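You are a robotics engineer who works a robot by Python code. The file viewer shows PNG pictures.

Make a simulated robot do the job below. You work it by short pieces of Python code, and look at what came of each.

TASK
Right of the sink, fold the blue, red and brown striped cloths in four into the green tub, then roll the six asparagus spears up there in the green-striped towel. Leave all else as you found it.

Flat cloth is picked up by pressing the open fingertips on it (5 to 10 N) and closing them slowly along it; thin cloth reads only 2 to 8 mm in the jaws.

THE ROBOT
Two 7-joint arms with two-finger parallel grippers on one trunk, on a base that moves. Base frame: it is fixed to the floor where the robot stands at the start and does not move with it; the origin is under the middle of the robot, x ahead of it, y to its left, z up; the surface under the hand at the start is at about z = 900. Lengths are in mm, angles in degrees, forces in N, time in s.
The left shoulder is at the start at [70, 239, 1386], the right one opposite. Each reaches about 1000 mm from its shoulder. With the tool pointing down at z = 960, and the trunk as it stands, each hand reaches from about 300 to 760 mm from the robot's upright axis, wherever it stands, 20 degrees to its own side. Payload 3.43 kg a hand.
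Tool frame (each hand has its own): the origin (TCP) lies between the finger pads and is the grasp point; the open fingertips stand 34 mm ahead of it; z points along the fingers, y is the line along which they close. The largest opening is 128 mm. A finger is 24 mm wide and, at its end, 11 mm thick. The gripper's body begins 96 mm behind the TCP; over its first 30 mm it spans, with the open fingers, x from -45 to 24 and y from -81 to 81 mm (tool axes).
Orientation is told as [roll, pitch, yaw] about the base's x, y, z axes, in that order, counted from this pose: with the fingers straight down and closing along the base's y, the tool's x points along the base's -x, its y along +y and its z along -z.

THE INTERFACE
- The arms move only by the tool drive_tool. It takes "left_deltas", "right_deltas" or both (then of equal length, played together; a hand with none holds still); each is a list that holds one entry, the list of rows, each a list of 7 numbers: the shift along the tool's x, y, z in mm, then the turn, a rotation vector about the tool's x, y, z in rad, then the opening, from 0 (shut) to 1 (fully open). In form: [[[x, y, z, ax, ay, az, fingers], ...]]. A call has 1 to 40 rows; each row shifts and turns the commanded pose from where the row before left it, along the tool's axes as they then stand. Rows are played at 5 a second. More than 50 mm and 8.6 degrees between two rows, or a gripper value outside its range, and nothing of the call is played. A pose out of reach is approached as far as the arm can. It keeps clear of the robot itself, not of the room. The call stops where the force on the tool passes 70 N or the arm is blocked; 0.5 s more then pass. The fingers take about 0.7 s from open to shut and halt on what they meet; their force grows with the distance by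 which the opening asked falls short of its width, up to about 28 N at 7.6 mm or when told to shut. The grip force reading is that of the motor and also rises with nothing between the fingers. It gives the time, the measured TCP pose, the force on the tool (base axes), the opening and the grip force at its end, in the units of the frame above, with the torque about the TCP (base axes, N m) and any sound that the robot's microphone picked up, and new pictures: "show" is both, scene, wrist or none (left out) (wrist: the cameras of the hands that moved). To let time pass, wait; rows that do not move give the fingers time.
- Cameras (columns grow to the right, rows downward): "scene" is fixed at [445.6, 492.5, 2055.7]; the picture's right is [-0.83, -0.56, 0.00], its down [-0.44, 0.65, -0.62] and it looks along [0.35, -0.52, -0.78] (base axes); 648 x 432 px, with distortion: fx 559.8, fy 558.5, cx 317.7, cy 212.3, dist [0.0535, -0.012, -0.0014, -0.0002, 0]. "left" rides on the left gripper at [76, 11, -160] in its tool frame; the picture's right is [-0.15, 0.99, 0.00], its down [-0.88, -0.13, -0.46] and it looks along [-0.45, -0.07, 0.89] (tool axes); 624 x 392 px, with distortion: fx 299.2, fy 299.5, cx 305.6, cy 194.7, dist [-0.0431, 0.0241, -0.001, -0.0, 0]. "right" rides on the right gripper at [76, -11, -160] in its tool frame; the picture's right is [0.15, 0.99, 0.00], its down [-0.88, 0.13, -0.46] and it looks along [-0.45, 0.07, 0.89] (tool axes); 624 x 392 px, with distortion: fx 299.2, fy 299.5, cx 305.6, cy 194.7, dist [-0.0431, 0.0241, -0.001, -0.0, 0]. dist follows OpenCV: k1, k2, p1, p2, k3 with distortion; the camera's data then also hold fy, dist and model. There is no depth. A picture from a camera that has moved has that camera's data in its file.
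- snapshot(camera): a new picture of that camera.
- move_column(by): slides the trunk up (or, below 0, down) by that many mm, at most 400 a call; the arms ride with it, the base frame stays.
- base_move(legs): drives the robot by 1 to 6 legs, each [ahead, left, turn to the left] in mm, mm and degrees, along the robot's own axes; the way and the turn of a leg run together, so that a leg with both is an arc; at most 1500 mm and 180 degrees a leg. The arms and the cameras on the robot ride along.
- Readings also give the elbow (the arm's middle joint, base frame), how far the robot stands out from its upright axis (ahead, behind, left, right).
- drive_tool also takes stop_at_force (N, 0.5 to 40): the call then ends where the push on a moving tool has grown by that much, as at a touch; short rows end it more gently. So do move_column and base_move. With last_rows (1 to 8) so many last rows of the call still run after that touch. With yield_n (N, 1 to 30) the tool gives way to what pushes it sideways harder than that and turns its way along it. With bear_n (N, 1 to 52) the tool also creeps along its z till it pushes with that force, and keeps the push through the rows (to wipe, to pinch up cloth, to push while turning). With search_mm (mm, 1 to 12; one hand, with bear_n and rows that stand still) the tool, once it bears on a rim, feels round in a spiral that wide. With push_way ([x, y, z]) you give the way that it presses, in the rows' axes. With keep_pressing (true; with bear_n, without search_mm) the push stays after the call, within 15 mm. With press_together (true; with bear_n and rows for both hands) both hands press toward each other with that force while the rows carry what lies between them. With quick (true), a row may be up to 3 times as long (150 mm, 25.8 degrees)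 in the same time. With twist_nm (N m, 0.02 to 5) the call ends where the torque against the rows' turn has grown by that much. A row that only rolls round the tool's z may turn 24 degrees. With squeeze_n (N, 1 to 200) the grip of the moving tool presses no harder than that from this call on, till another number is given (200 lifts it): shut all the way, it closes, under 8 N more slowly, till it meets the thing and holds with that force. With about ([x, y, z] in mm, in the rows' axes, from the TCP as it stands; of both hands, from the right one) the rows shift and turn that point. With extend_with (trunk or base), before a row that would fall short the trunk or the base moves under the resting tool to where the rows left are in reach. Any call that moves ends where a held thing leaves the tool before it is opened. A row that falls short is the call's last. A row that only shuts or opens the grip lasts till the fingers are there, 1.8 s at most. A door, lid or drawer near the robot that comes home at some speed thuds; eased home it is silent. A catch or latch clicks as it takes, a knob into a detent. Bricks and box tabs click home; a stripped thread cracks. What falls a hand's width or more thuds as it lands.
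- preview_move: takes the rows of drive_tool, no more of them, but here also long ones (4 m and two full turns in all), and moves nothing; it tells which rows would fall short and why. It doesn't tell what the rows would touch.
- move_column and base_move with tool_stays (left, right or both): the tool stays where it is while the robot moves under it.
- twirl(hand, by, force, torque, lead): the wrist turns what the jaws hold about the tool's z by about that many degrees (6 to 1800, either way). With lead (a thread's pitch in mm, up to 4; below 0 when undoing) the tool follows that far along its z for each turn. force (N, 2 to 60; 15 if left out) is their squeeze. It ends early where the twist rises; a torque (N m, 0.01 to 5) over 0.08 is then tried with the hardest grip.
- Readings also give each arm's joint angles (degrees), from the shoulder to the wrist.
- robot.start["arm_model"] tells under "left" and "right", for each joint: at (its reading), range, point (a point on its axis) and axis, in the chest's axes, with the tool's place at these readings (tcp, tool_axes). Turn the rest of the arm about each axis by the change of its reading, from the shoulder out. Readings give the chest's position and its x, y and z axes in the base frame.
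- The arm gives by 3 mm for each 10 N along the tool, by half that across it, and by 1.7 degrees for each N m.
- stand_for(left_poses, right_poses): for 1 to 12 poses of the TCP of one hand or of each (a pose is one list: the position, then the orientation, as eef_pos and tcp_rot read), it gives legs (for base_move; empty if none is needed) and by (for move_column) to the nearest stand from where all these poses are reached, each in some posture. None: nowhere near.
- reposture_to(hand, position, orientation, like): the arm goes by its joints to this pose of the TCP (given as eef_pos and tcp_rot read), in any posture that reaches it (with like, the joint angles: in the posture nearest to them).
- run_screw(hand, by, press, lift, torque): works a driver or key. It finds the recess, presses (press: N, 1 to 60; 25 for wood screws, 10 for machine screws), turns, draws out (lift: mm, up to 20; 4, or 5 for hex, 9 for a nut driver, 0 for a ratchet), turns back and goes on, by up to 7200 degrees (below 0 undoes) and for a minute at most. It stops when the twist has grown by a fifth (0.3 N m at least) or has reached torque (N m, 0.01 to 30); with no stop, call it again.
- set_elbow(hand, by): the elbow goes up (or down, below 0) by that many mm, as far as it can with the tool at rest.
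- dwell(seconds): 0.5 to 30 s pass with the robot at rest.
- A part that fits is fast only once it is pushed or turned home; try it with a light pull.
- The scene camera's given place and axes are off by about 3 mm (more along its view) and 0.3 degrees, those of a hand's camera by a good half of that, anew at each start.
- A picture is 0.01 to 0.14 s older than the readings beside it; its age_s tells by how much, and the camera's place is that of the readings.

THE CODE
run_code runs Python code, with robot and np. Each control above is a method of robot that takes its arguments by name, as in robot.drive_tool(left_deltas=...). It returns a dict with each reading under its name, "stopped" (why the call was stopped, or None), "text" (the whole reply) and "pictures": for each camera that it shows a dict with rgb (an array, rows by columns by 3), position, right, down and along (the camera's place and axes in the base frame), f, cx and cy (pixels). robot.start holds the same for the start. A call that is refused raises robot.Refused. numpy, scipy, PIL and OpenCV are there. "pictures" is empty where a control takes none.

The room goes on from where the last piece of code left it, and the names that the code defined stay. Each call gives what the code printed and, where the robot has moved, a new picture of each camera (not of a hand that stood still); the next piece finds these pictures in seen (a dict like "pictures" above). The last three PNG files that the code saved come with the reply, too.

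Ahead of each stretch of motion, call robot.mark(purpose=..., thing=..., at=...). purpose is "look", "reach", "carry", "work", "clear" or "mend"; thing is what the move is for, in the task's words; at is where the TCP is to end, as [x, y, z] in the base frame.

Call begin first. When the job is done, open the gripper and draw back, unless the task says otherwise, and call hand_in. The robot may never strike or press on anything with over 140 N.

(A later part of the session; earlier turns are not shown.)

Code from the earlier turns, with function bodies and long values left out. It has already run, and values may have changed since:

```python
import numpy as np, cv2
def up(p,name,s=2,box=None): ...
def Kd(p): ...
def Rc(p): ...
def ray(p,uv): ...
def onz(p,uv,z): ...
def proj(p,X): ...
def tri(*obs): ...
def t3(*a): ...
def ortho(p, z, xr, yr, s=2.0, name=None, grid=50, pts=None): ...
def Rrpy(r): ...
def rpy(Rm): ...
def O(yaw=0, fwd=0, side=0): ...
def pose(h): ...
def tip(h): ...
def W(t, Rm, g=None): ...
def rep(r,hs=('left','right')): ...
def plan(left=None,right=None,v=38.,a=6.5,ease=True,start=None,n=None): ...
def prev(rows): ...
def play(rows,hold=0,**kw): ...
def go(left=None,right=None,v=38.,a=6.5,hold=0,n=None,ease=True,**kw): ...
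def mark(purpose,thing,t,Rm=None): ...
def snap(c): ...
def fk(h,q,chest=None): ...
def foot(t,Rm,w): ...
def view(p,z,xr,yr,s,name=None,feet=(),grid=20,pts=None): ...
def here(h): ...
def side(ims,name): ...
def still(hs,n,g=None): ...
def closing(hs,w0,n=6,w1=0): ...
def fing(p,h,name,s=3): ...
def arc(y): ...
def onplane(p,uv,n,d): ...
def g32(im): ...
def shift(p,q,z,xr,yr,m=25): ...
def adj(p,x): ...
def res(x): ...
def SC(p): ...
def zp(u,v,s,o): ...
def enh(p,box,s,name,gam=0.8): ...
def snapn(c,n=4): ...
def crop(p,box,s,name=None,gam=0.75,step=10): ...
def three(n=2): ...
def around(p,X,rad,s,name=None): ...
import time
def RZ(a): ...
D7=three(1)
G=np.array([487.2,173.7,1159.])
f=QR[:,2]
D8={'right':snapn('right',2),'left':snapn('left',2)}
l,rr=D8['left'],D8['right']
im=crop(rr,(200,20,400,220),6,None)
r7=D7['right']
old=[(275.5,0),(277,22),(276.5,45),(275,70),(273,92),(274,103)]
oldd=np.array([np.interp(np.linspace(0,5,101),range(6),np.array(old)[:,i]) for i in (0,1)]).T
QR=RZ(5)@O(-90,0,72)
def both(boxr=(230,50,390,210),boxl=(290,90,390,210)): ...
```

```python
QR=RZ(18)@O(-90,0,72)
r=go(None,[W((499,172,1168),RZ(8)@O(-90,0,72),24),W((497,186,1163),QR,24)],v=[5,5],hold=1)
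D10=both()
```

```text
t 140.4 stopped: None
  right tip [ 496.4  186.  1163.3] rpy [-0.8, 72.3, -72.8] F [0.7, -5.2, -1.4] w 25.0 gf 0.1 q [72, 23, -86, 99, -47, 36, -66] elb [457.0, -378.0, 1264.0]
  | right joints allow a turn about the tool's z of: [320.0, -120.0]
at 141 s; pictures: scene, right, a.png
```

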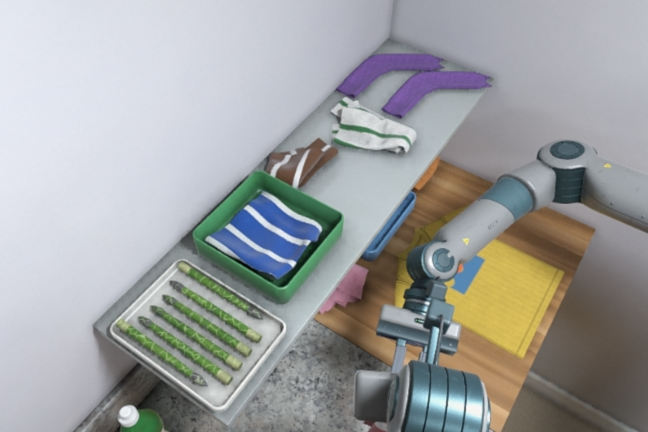

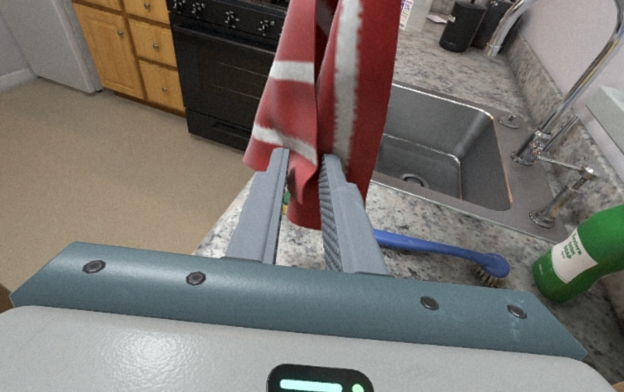

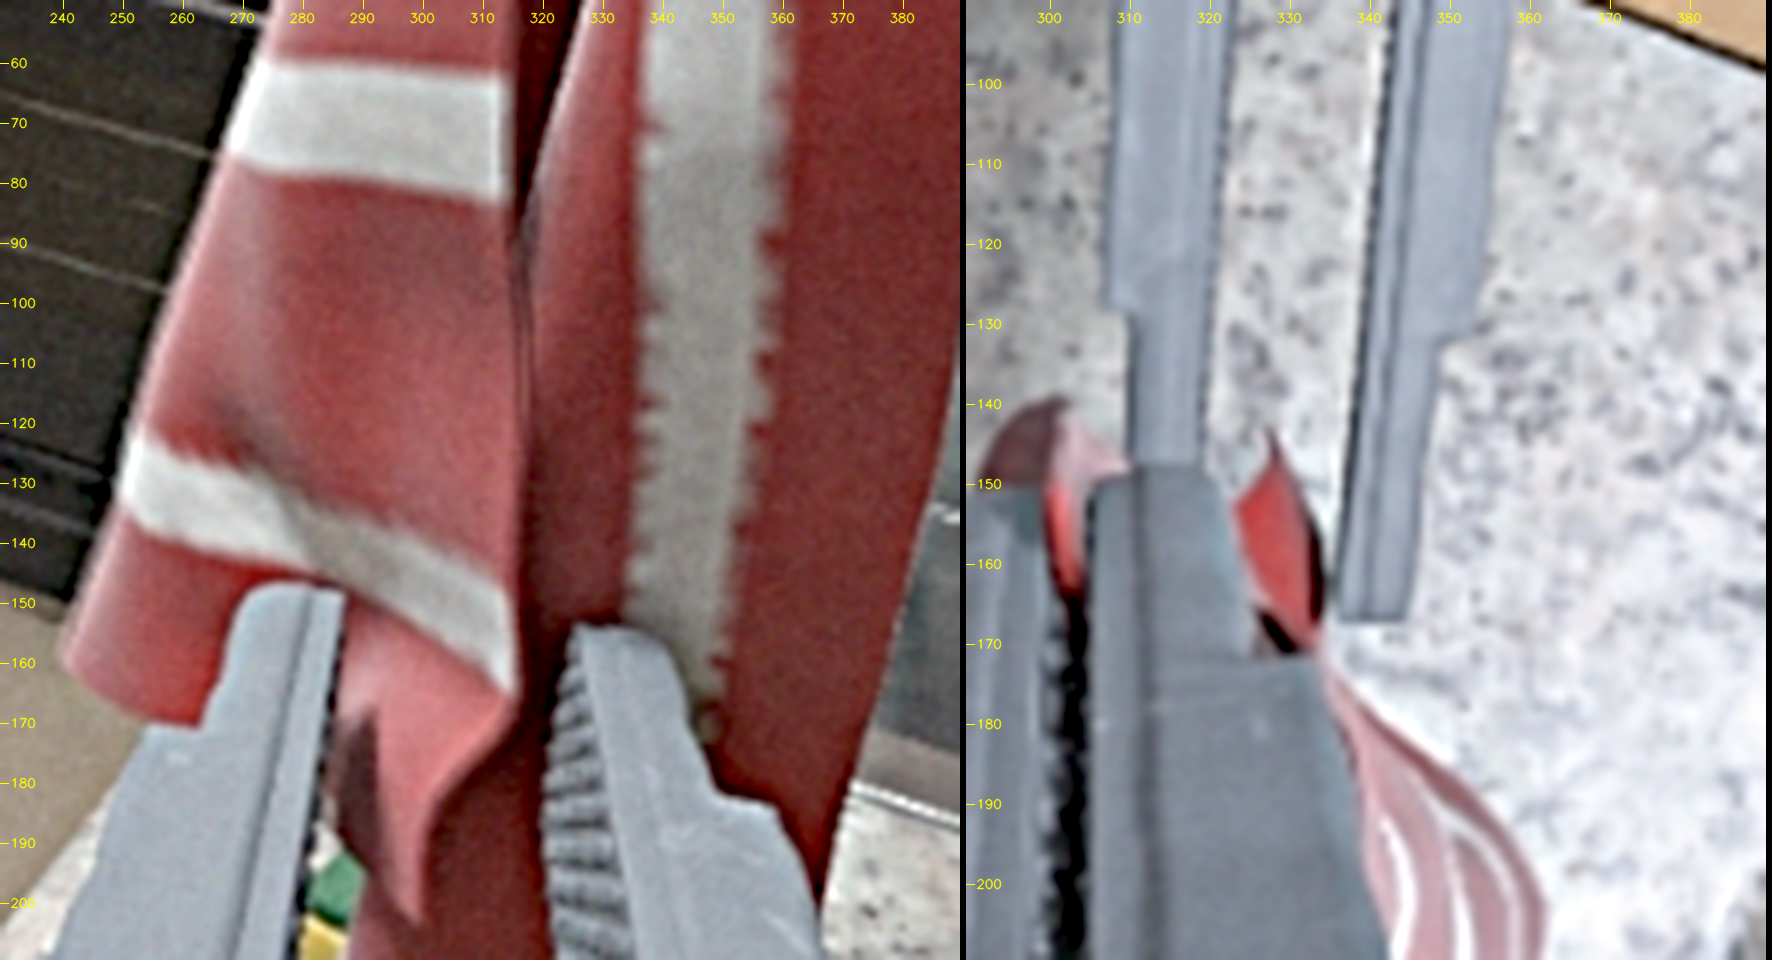

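```python
r=play({'right':[[0]*6+[0.0]]})
D11=both()
```

```text
t 141.8 stopped: None
  right tip [ 496.3  186.7 1163.3] rpy [-1.4, 72.3, -73.3] F [0.6, -5.3, -1.0] w 1.8 gf 27.5 q [72, 23, -87, 99, -47, 36, -66] elb [457.0, -377.0, 1264.0]
  | left_mean force: [0.97, 0.2, -1.43]
  | right_mean force: [0.78, -5.4, -1.11]
  | right joints allow a turn about the tool's z of: [320.0, -120.0]
at 143 s; pictures: scene, right, a.png
```

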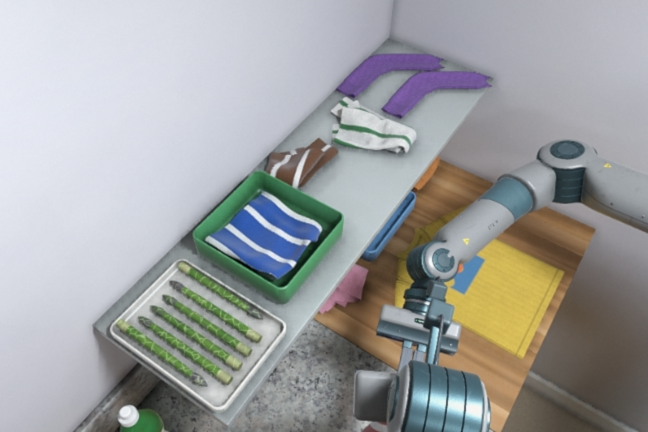

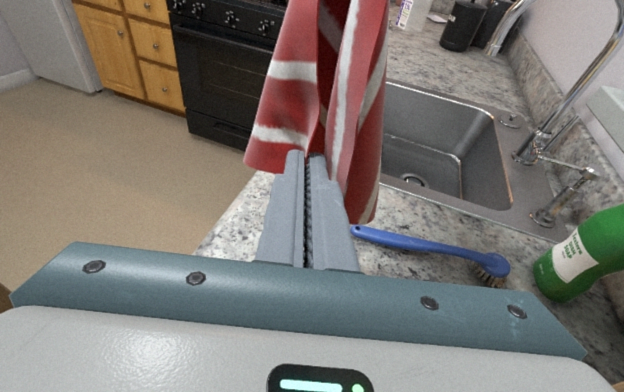

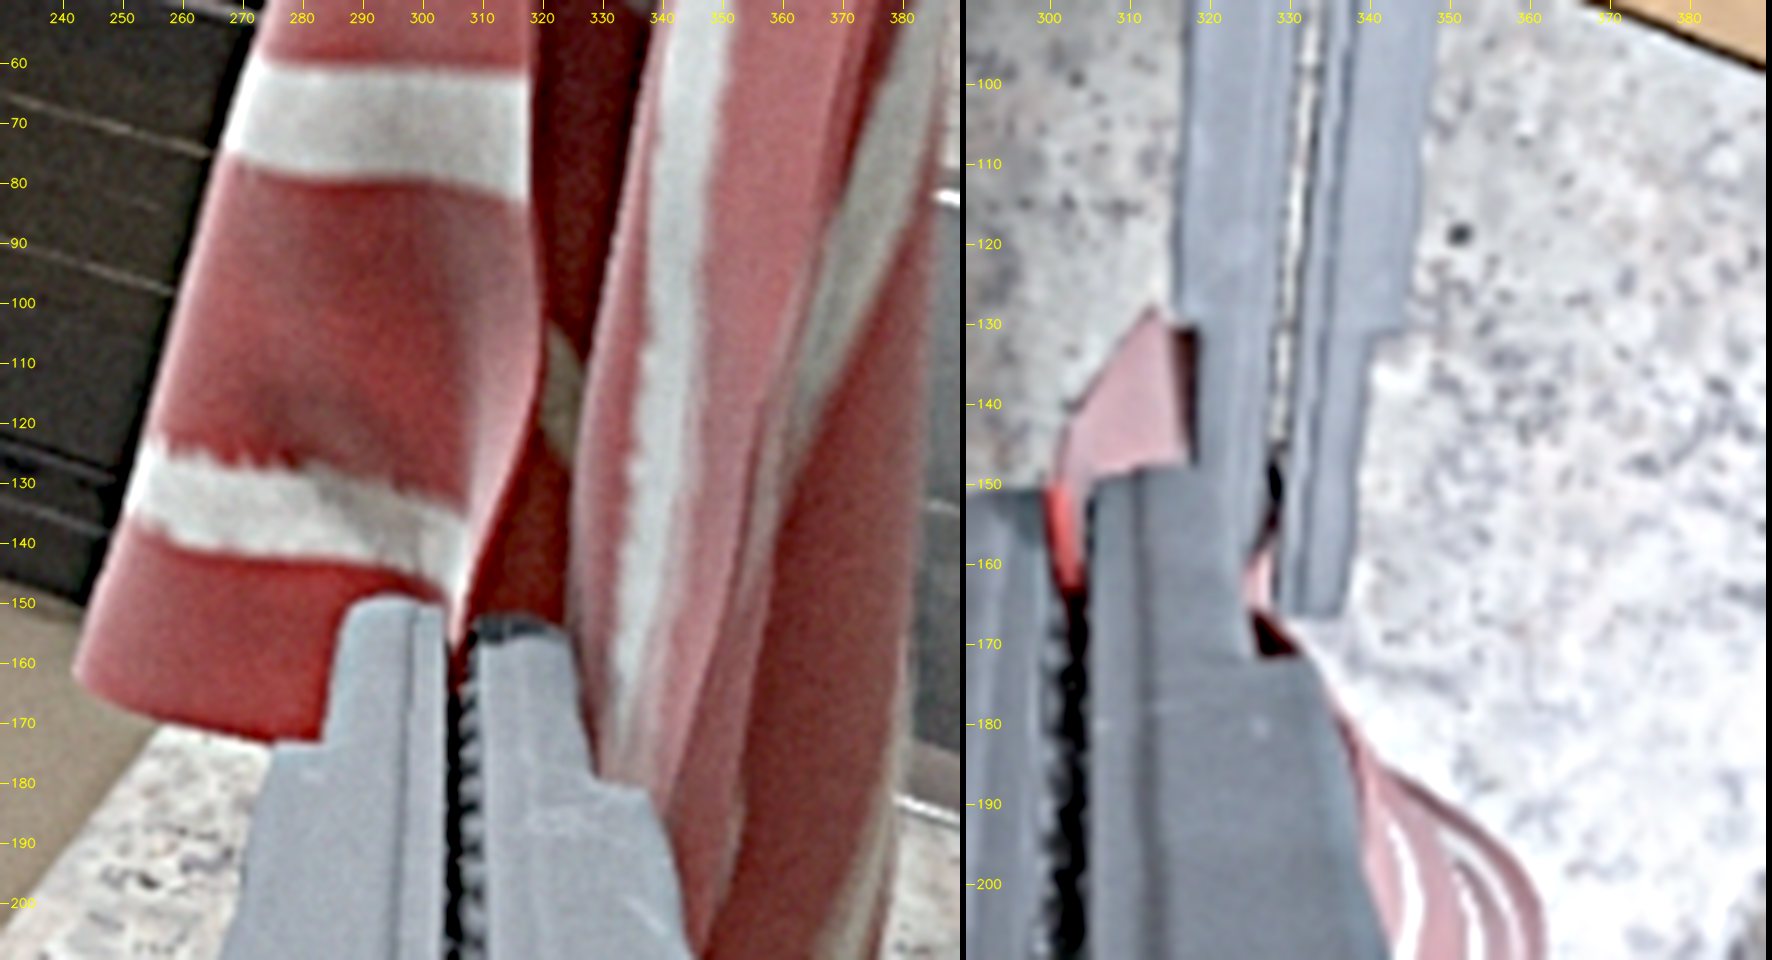

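```python
mark('work','red striped cloth',(560,60,1185))
pl0=tip('left');pl1=np.array([560,276,1185.])
wl=[];wr=[]
for f in (0.2,0.4,0.6,0.8,1.0):
    g=f**1.3
    ph=np.radians(5+85*g);pl=pl0+(pl1-pl0)*f;d=173+41*g
    wl.append(W(pl,RZ(-150*(1-f))@O(-90,10*f,25-19*f),0))
    wr.append(W(pl+[-14*(1-f),-d*np.sin(ph),-d*np.cos(ph)],RZ(17*(1-f))@O(-90,10*f,72-70*g),0))
rows=plan(wl,wr,v=24,a=7.5);prev(rows)
r=play(rows,hold=3)
```

```text
rows 22 every row is in reach
t 148.5 stopped: None
  left tip [ 560.4  274.7 1185. ] rpy [10.2, 5.9, -90.1] F [0.4, -0.5, 0.1] w 1.8 gf 28.0 q [109, 50, -105, 121, 89, -86, -21] elb [356.0, 547.0, 1481.0]
  right tip [ 559.7   61.6 1185.8] rpy [10.3, 1.6, -89.9] F [-0.3, 0.0, -0.5] w 1.8 gf 28.0 q [130, 0, -128, 104, -63, 48, -6] elb [413.0, -210.0, 1646.0]
  | left_mean force: [0.61, -0.52, 0.12]
  | right_mean force: [0.03, 0.2, -0.31]
  | left joints allow a turn about the tool's z of: [150.0, -190.0]
  | right joints allow a turn about the tool's z of: [200.0, -170.0]
at 149 s; pictures: scene, right, left
```

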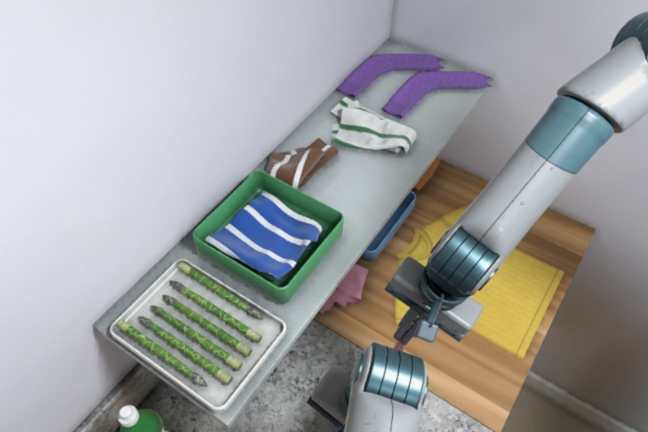

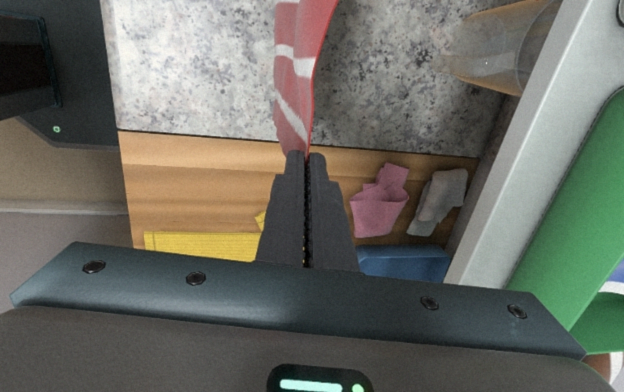

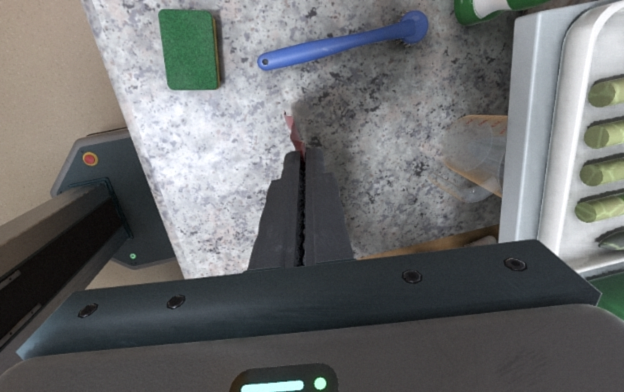

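```python
mark('work','red striped cloth',(530,60,945))
def two(pts,yl,yr,sl=6,sr=2,g=0):
    return [W((x,yl,z),O(-90,fw,sl),g) for x,z,fw in pts],[W((x,yr,z),O(-90,fw,sr),g) for x,z,fw in pts]
wl,wr=two([(480,1170,10),(510,1148,12),(570,1088,18),(632,1022,24),(590,1000,30),(535,950,40)],276.5,59.5)
rows=plan(wl,wr,v=[22,14,18,18,16,16]);prev(rows)
r=play(rows)
```

```text
rows 26 every row is in reach
t 154.9 stopped: None
  left tip [534.  276.2 950.2] rpy [39.7, 6.0, -90.1] F [1.6, -1.3, -0.5] w 1.8 gf 27.3 q [75, 52, -120, 134, 12, -80, 11] elb [341.0, 560.0, 1299.0]
  right tip [535.2  61.  949.9] rpy [39.8, 2.2, -90.0] F [-0.3, 1.1, -0.1] w 1.8 gf 28.0 q [91, -6, -132, 116, -143, 80, 52] elb [494.0, -174.0, 1371.0]
  | left joints allow a turn about the tool's z of: [200.0, -280.0]
  | right joints allow a turn about the tool's z of: [160.0, -240.0]
at 155 s; pictures: scene, right, left
```

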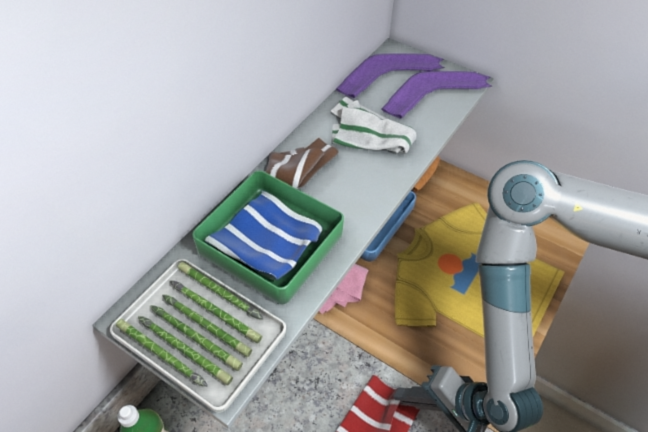

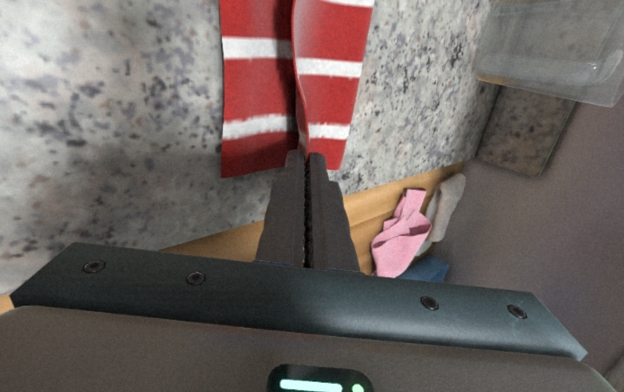

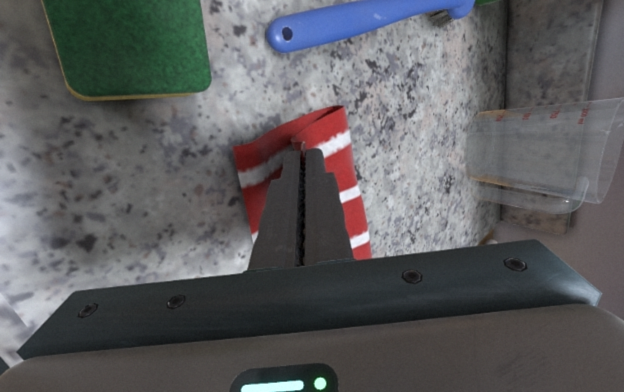

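```python
E1=dict(seen)
a=view(seen['left'],914,(440,680),(150,340),3,None,[here('left')],grid=20)
b=view(seen['right'],914,(440,680),(0,200),3,None,[here('right')],grid=20)
c=view(SC(seen['scene']),914,(440,680),(0,200),3,None,grid=20)
side([a,b,c],'a.png')
```

```text
at 155 s; pictures: a.png
```

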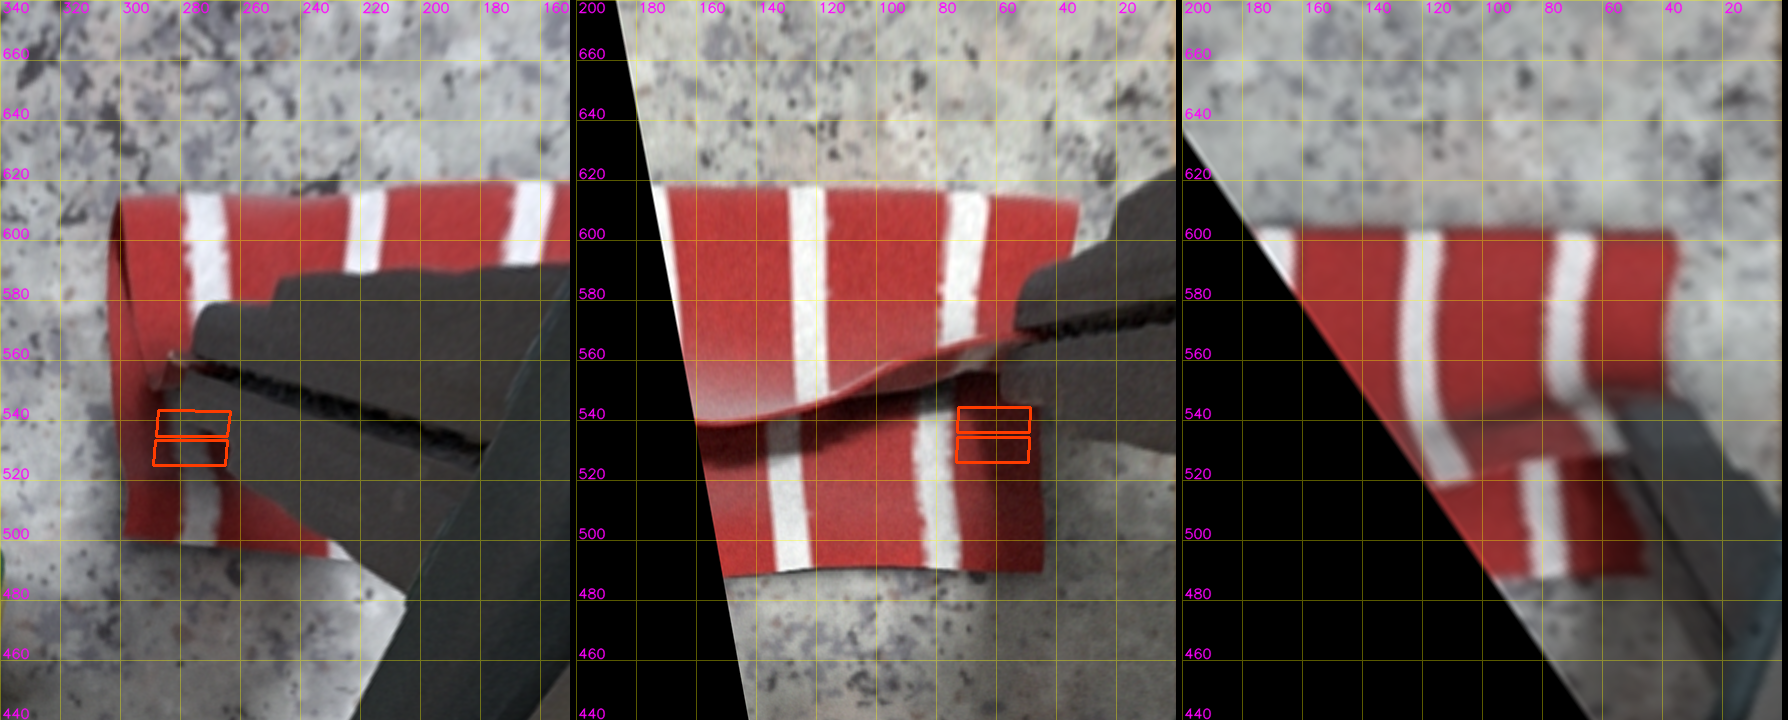

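```python
QLf=O(-90,42,6);QRf=O(-90,42,2)
r=go([W((520,286,928),QLf,0)],[W((511,57,928),QRf,0)],v=9)
mark('clear','red striped cloth',(470,57,960),QRf)
r=go([W((522,286,932),QLf,14),W((500,286,936),QLf,16),W((478,286,965),O(-90,35,3),16)],
     [W((513,57,932),QRf,14),W((491,57,936),QRf,16),W((470,57,965),O(-90,35,2),16)],v=[2,9,14])
```

```text
t 156.5 stopped: None
  left tip [520.2 283.7 928.1] rpy [42.1, 5.8, -90.3] F [1.7, -7.6, -0.7] w 1.8 gf 28.0 q [70, 53, -121, 134, 3, -80, 13] elb [327.0, 566.0, 1279.0]
  right tip [511.2  58.9 928.4] rpy [42.0, 2.3, -89.9] F [-0.2, 7.6, -0.1] w 1.8 gf 28.5 q [87, -7, -134, 117, -147, 86, 56] elb [490.0, -161.0, 1340.0]
  | left joints allow a turn about the tool's z of: [200.0, -280.0]
  | right joints allow a turn about the tool's z of: [150.0, -240.0]
t 159.2 stopped: None
  left tip [477.8 288.3 964.4] rpy [35.2, 3.0, -89.7] F [1.2, -1.3, -1.0] w 16.9 gf 0.1 q [76, 58, -121, 142, 14, -80, 11] elb [308.0, 588.0, 1311.0]
  right tip [470.1  55.1 964.7] rpy [35.1, 1.7, -90.0] F [-0.5, 1.7, -0.8] w 16.9 gf 0.0 q [91, -6, -128, 124, -138, 85, 55] elb [493.0, -168.0, 1373.0]
  | left joints allow a turn about the tool's z of: [200.0, -280.0]
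  | right joints allow a turn about the tool's z of: [160.0, -70.0]
at 159 s; pictures: scene, right, left
```

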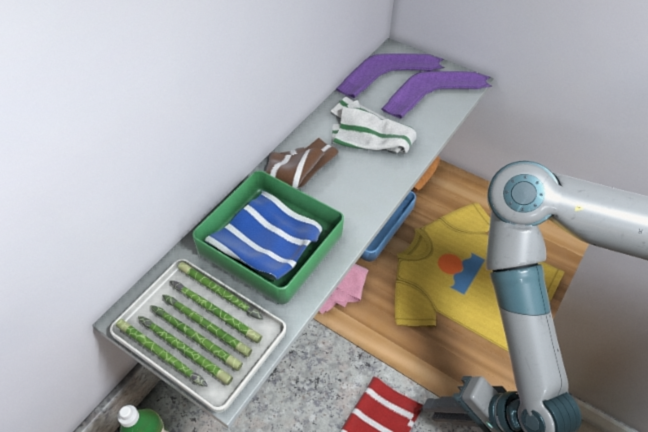

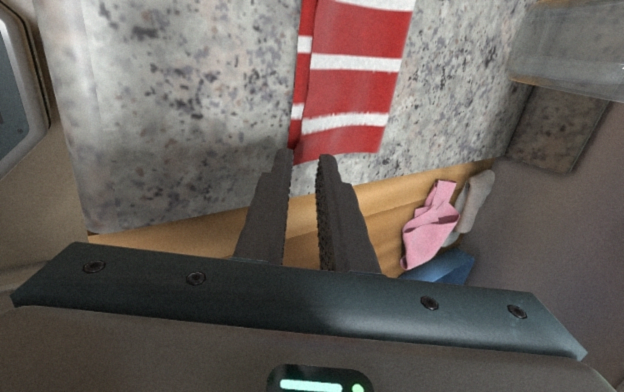

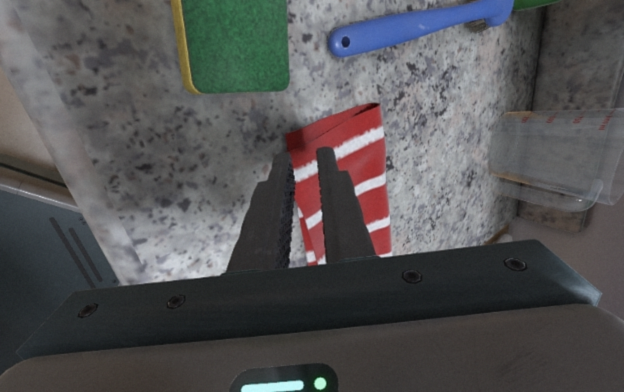

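```python
mark('reach','red striped cloth',(550,170,985))
r=go([W((485,330,1030),O(-90,20,-12),30),W((510,420,1150),O(-90,0,-45),70)],
     [W((500,100,995),O(-55,18,0),30),W((550,170,985),O(0),42)],v=32,a=7.5)
E2=dict(seen)
```

```text
t 162.9 stopped: None
  left tip [ 510.4  420.2 1150.8] rpy [-0.5, -44.8, -89.4] F [1.5, -0.3, -2.3] w 71.0 gf 0.0 q [101, 80, -110, 94, 136, -74, -86] elb [175.0, 656.0, 1399.0]
  right tip [550.2 170.1 985.4] rpy [0.2, 0.0, -0.4] F [-0.3, 0.1, -0.3] w 42.9 gf 0.1 q [94, -10, -117, 78, -80, 63, -95] elb [486.0, -134.0, 1403.0]
  | left joints allow a turn about the tool's z of: [80.0, -260.0]
  | right joints allow a turn about the tool's z of: [230.0, -70.0]
at 163 s; pictures: scene, right, left
```

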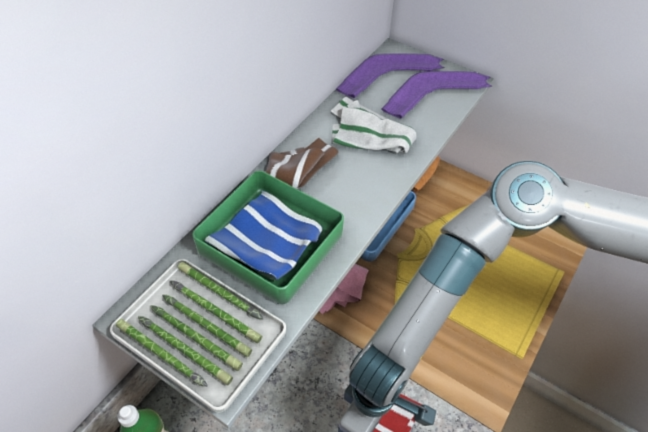

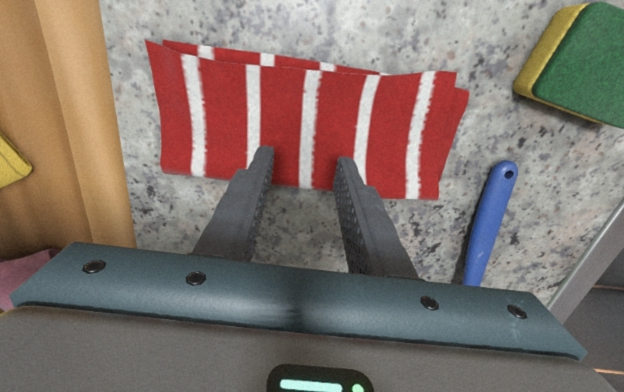

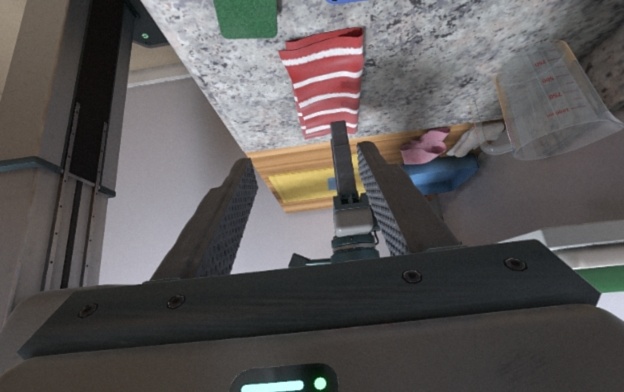

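```python
E2=dict(seen)
view(seen['right'],915,(450,650),(10,340),4,'a.png',[here('right')],grid=20);
```

```text
at 163 s; pictures: a.png
```

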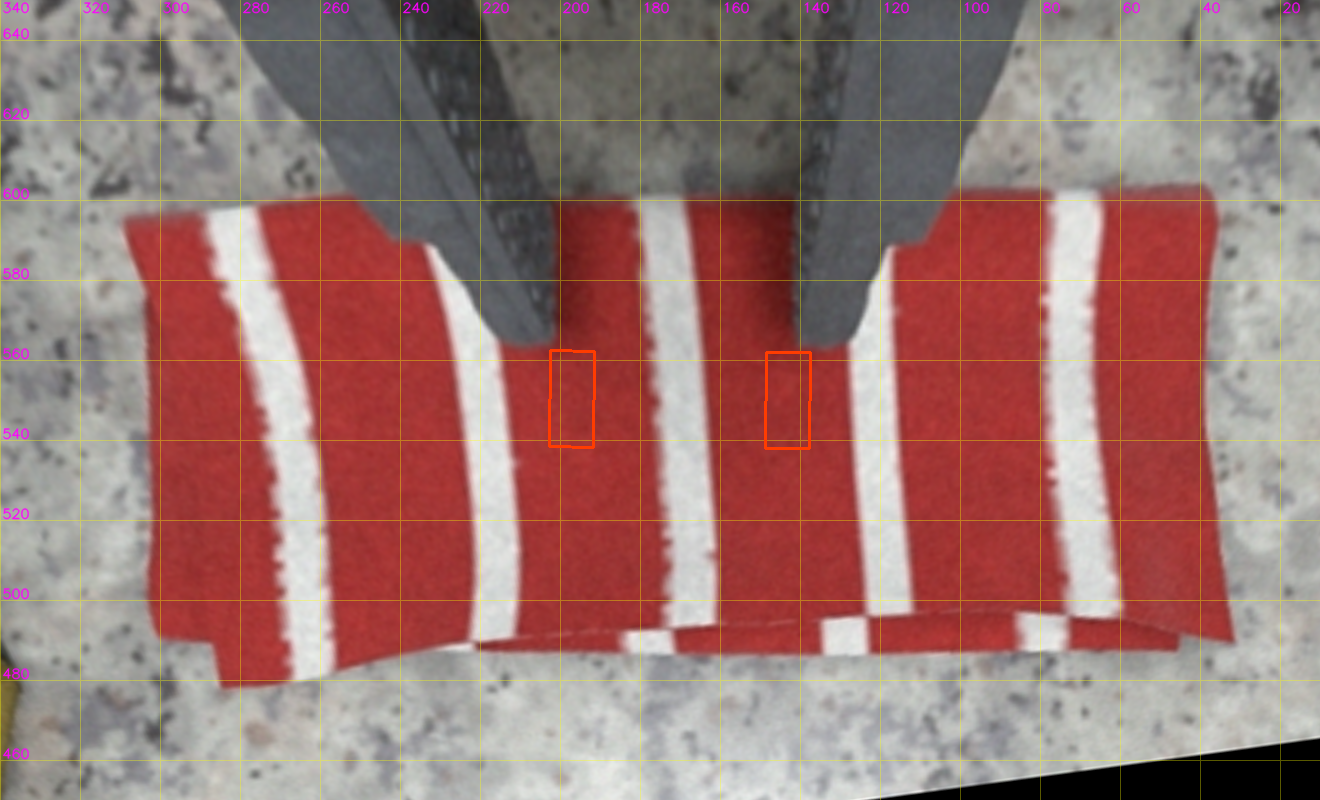

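```python
def pinch(h,w,nb=3,F=7):
    z=[0]*6; gs=list(np.arange(w-10,12,-10))+[0,0]
    return play({h:[z+[w/128]]*nb+[z+[float(g)/128] for g in gs]},bear_n=F)
mark('reach','red striped cloth',(545,170,918))
r=go(None,[W((545,170,920),O(2),42)],v=22)
mark('work','red striped cloth',(545,165,1080))
r=pinch('right',42)
r=go(None,[W((543,165,1075),O(2),0)],v=22)
```

```text
t 164.4 stopped: None
  right tip [545.8 169.2 919.9] rpy [-0.1, 0.0, 2.2] F [-0.1, 0.1, -0.2] w 42.9 gf 0.0 q [87, -12, -120, 74, -84, 61, -97] elb [483.0, -125.0, 1354.0]
  | right joints allow a turn about the tool's z of: [280.0, -70.0]
t 170.9 stopped: None
  right tip [545.5 169.8 916.2] rpy [-0.1, 0.0, 2.3] F [0.4, -1.1, 7.1] w 3.9 gf 2.5 q [87, -12, -120, 74, -84, 61, -98] elb [482.0, -124.0, 1350.0]
  | left_mean force: [1.75, -0.16, -2.4]
  | right_mean force: [0.27, -0.98, 6.58]
  | right joints allow a turn about the tool's z of: [280.0, -70.0]
t 173.2 stopped: None
  right tip [ 541.7  164.5 1072.9] rpy [-0.1, -0.1, 1.9] F [0.2, 0.1, -0.7] w 2.1 gf 27.7 q [101, -8, -111, 84, -76, 69, -95] elb [485.0, -153.0, 1458.0]
  | right joints allow a turn about the tool's z of: [230.0, -70.0]
at 173 s; pictures: scene, right
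```

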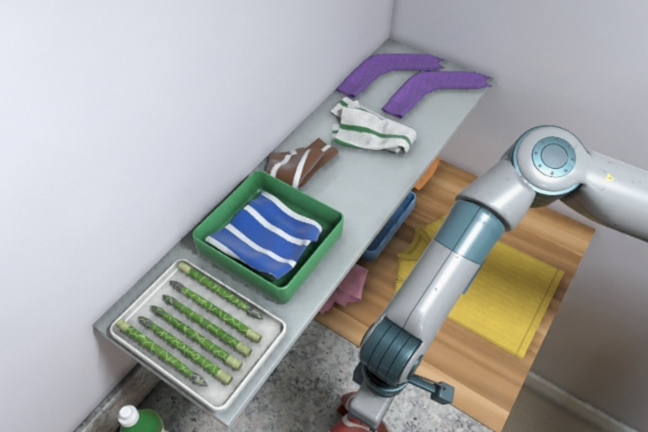

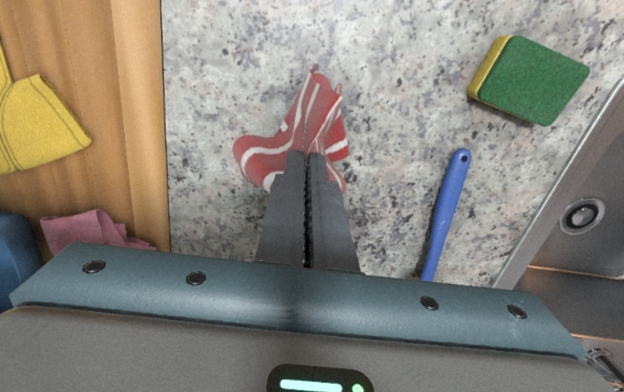

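```python
E3=three(2)
side([crop(E3['left'],(230,60,420,260),5,step=20),crop(E3['right'],(215,50,385,210),6,step=20)],'a.png')
```

```text
at 173 s; pictures: a.png
```

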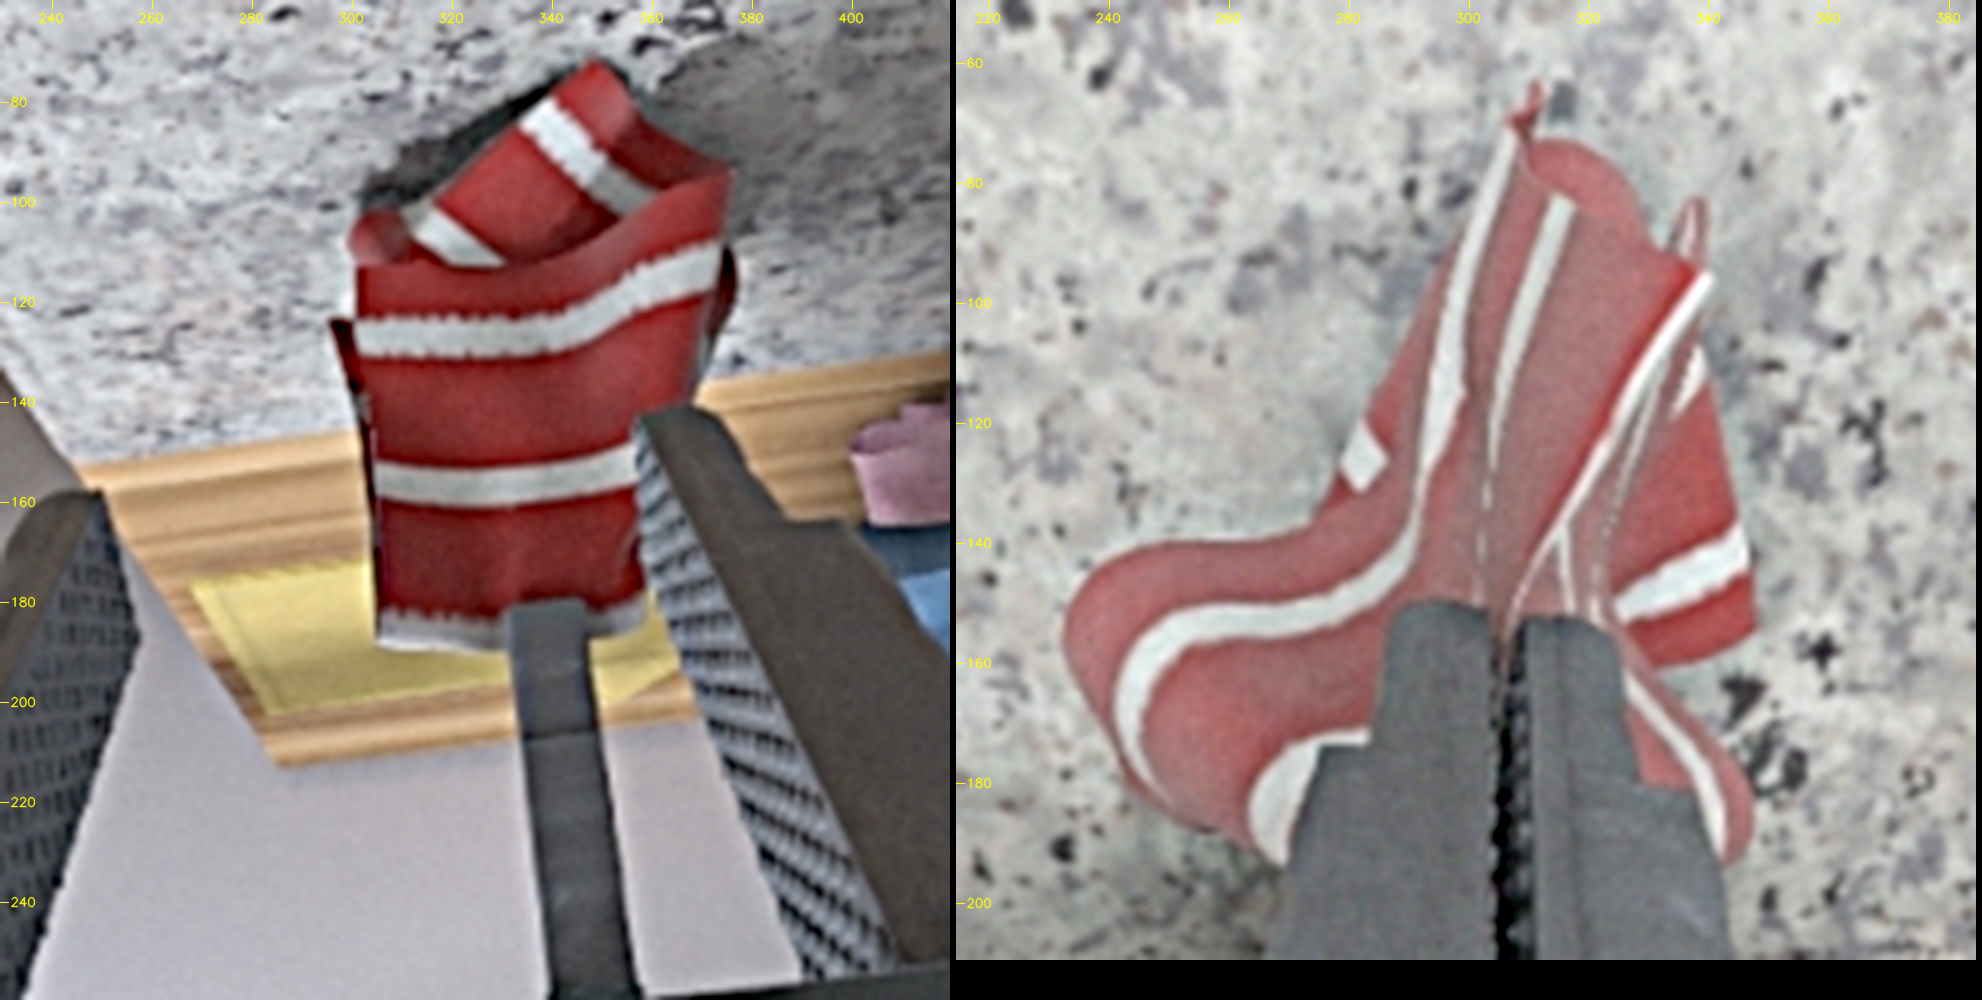

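```python
mark('mend','red striped cloth',(530,90,1300))
QL=O(-90,0,-80)
wl=[W((515,380,1170),O(-90,0,-62),60),W((530,300,1225),QL,50)]
wr=[W((538,130,1220),O(-45,0,10),0),W((530,90,1310),O(-90,0,30),0)]
rows=plan(wl,wr,v=24,a=6.5);prev(rows)
r=play(rows,hold=4);time.sleep(2)
F1=three(1);X=(530,170,1230)
side([around(F1['scene'],X,60,5),around(F1['left'],X,100,3),around(F1['right'],X,100,3)],'a.png')
```

```text
rows 17 every row is in reach
t 177.7 stopped: None
  left tip [ 529.2  300.5 1224.7] rpy [0.9, -79.9, -90.8] F [3.8, -0.8, -3.8] w 51.0 gf 0.0 q [60, 75, -70, 95, 164, -69, -95] elb [200.1, 644.0, 1327.0]
  right tip [ 530.6   89.6 1309.4] rpy [0.0, 30.1, -89.8] F [0.5, -1.8, -0.2] w 2.1 gf 28.0 q [120, 22, -105, 106, -56, 51, -16] elb [428.0, -370.0, 1587.0]
  | left_mean force: [3.8, -0.87, -3.56]
  | right_mean force: [0.66, -1.61, -0.45]
  | left joints allow a turn about the tool's z of: [80.0, -260.0]
  | right joints allow a turn about the tool's z of: [240.0, -170.0]
at 178 s; pictures: scene, right, left, a.png
```

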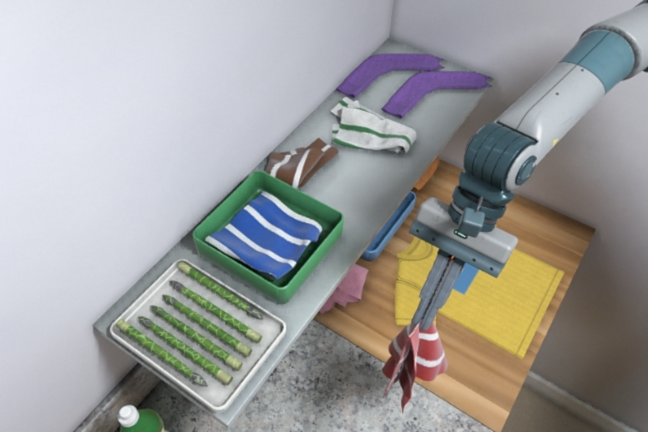

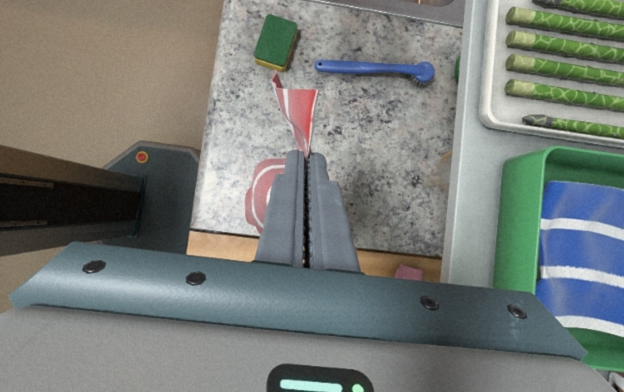

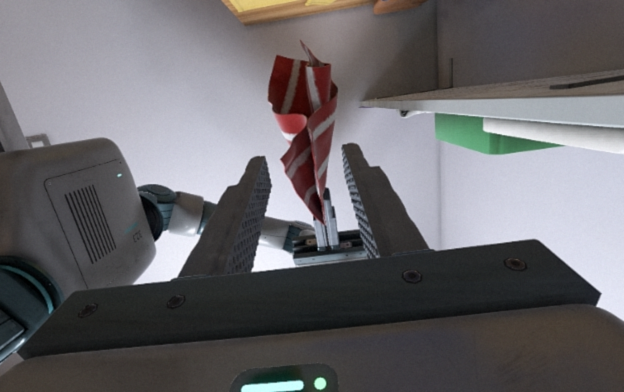

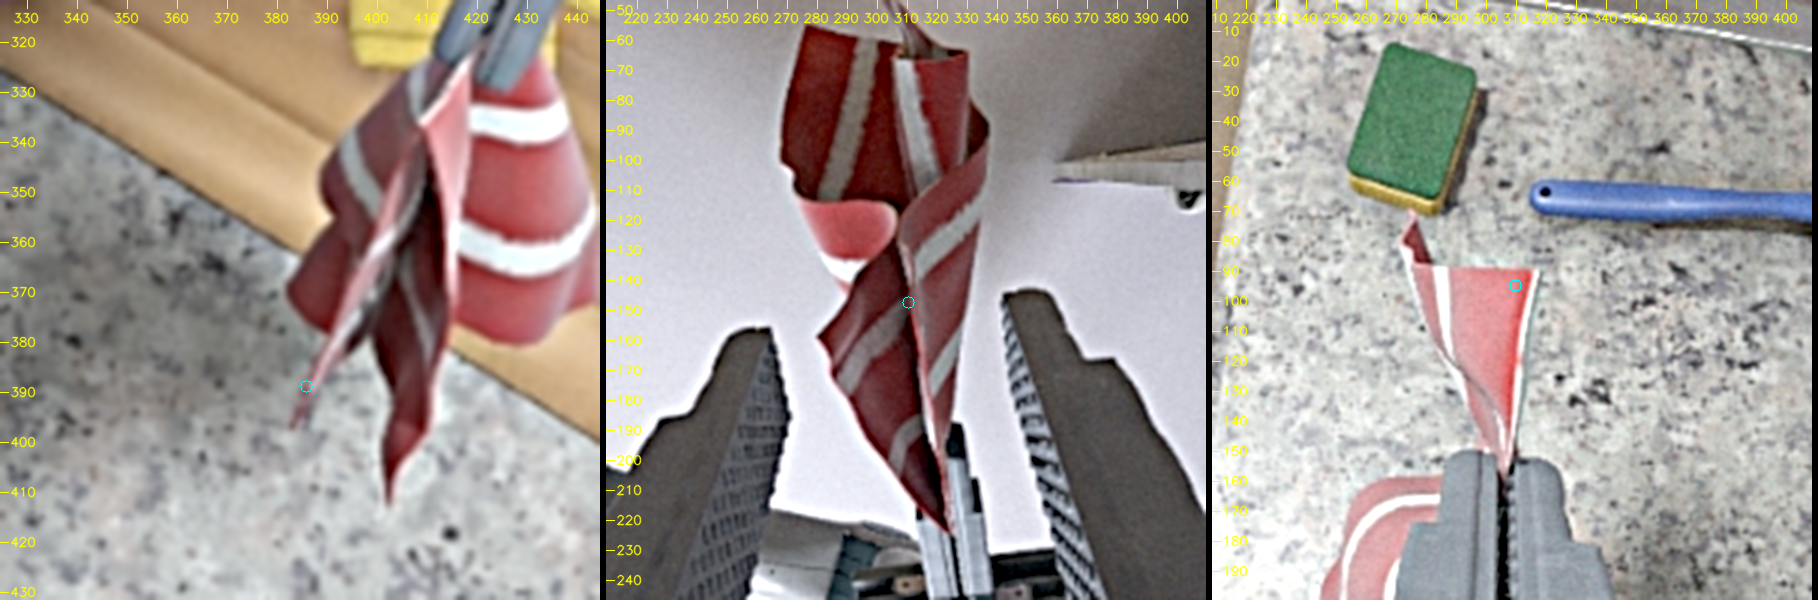

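```python
s,l,rr=F1['scene'],F1['left'],F1['right']
side([crop(s,(375,325,425,420),10),crop(l,(265,90,345,230),7),crop(rr,(260,60,330,160),9)],'a.png')
print('K4',tri((s,(383,397)),(l,(308,128))))
print('K1',tri((s,(402.5,412.5)),(l,(281,159)),(rr,(276,70))))
print('ridge end',tri((s,(409,337)),(l,(324,224))),tri((rr,(317,90)),(l,(324,224))))
```

```text
K4 (array([ 530.1,  175.1, 1208.3]), [0.6, 0.6])
K1 (array([ 494.9,  187.6, 1234.9]), [2.8, 2.8, 0.6])
ridge end (array([ 530.3,  131.5, 1339.6]), [2.2, 2.2]) (array([ 531.3,  129.5, 1340.6]), [1.1, 1.1])
at 178 s; pictures: a.png
```

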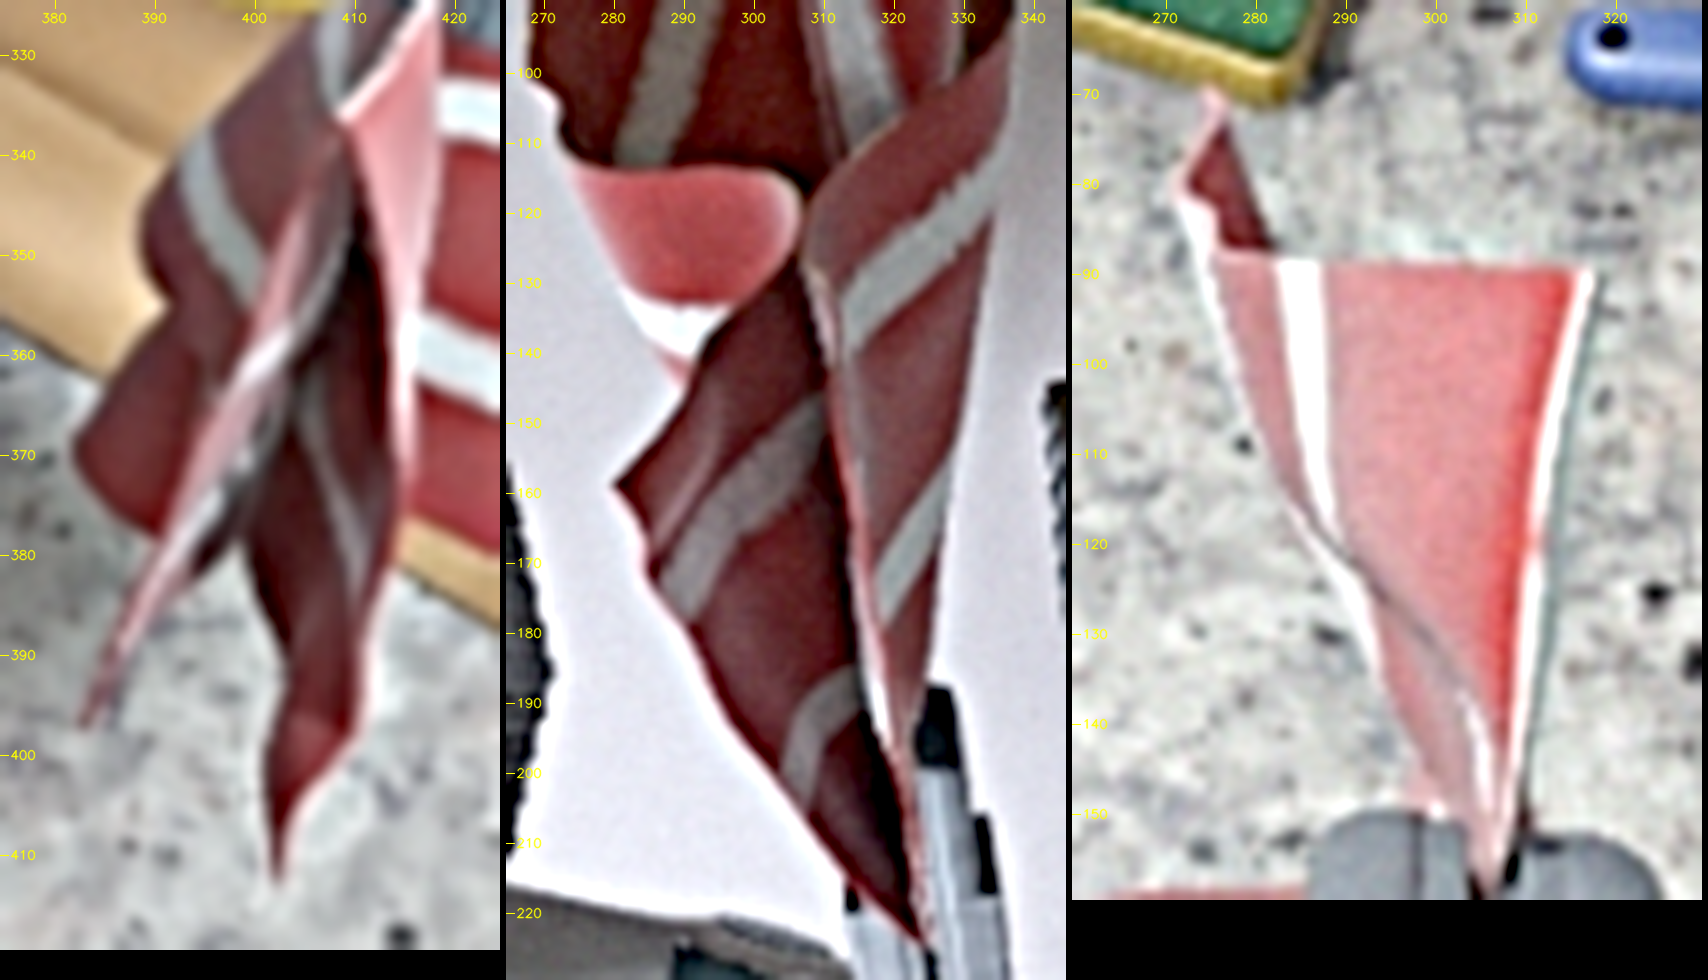

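```python
QL=RZ(-8)@O(-90,0,-80)
rows=plan([W((538,245,1250),QL,24)],[W((530,85,1312),O(-90,0,52),0)],v=14,a=4);prev(rows)
r=play(rows,hold=4);time.sleep(2)
F2=three(1);X=(530,193,1235)
side([around(F2['scene'],X,45,7),around(F2['left'],X,70,5),around(F2['right'],X,60,5)],'a.png')
```

```text
rows 7 every row is in reach
t 180.6 stopped: None
  left tip [ 538.2  244.1 1250.3] rpy [-1.4, -80.0, -96.9] F [3.4, -0.8, -3.1] w 25.7 gf 0.1 q [57, 65, -58, 94, 156, -74, -84] elb [252.0, 616.0, 1292.0]
  right tip [ 530.    84.9 1312.1] rpy [0.0, 51.9, -90.1] F [1.2, -3.2, -0.5] w 2.1 gf 27.9 q [109, 34, -100, 114, -59, 34, -21] elb [424.0, -451.0, 1507.0]
  | left_mean force: [3.42, -0.93, -3.19]
  | right_mean force: [0.84, -2.87, -0.46]
  | left joints allow a turn about the tool's z of: [120.0, -260.0]
  | right joints allow a turn about the tool's z of: [280.0, -160.0]
at 183 s; pictures: scene, right, left, a.png
```

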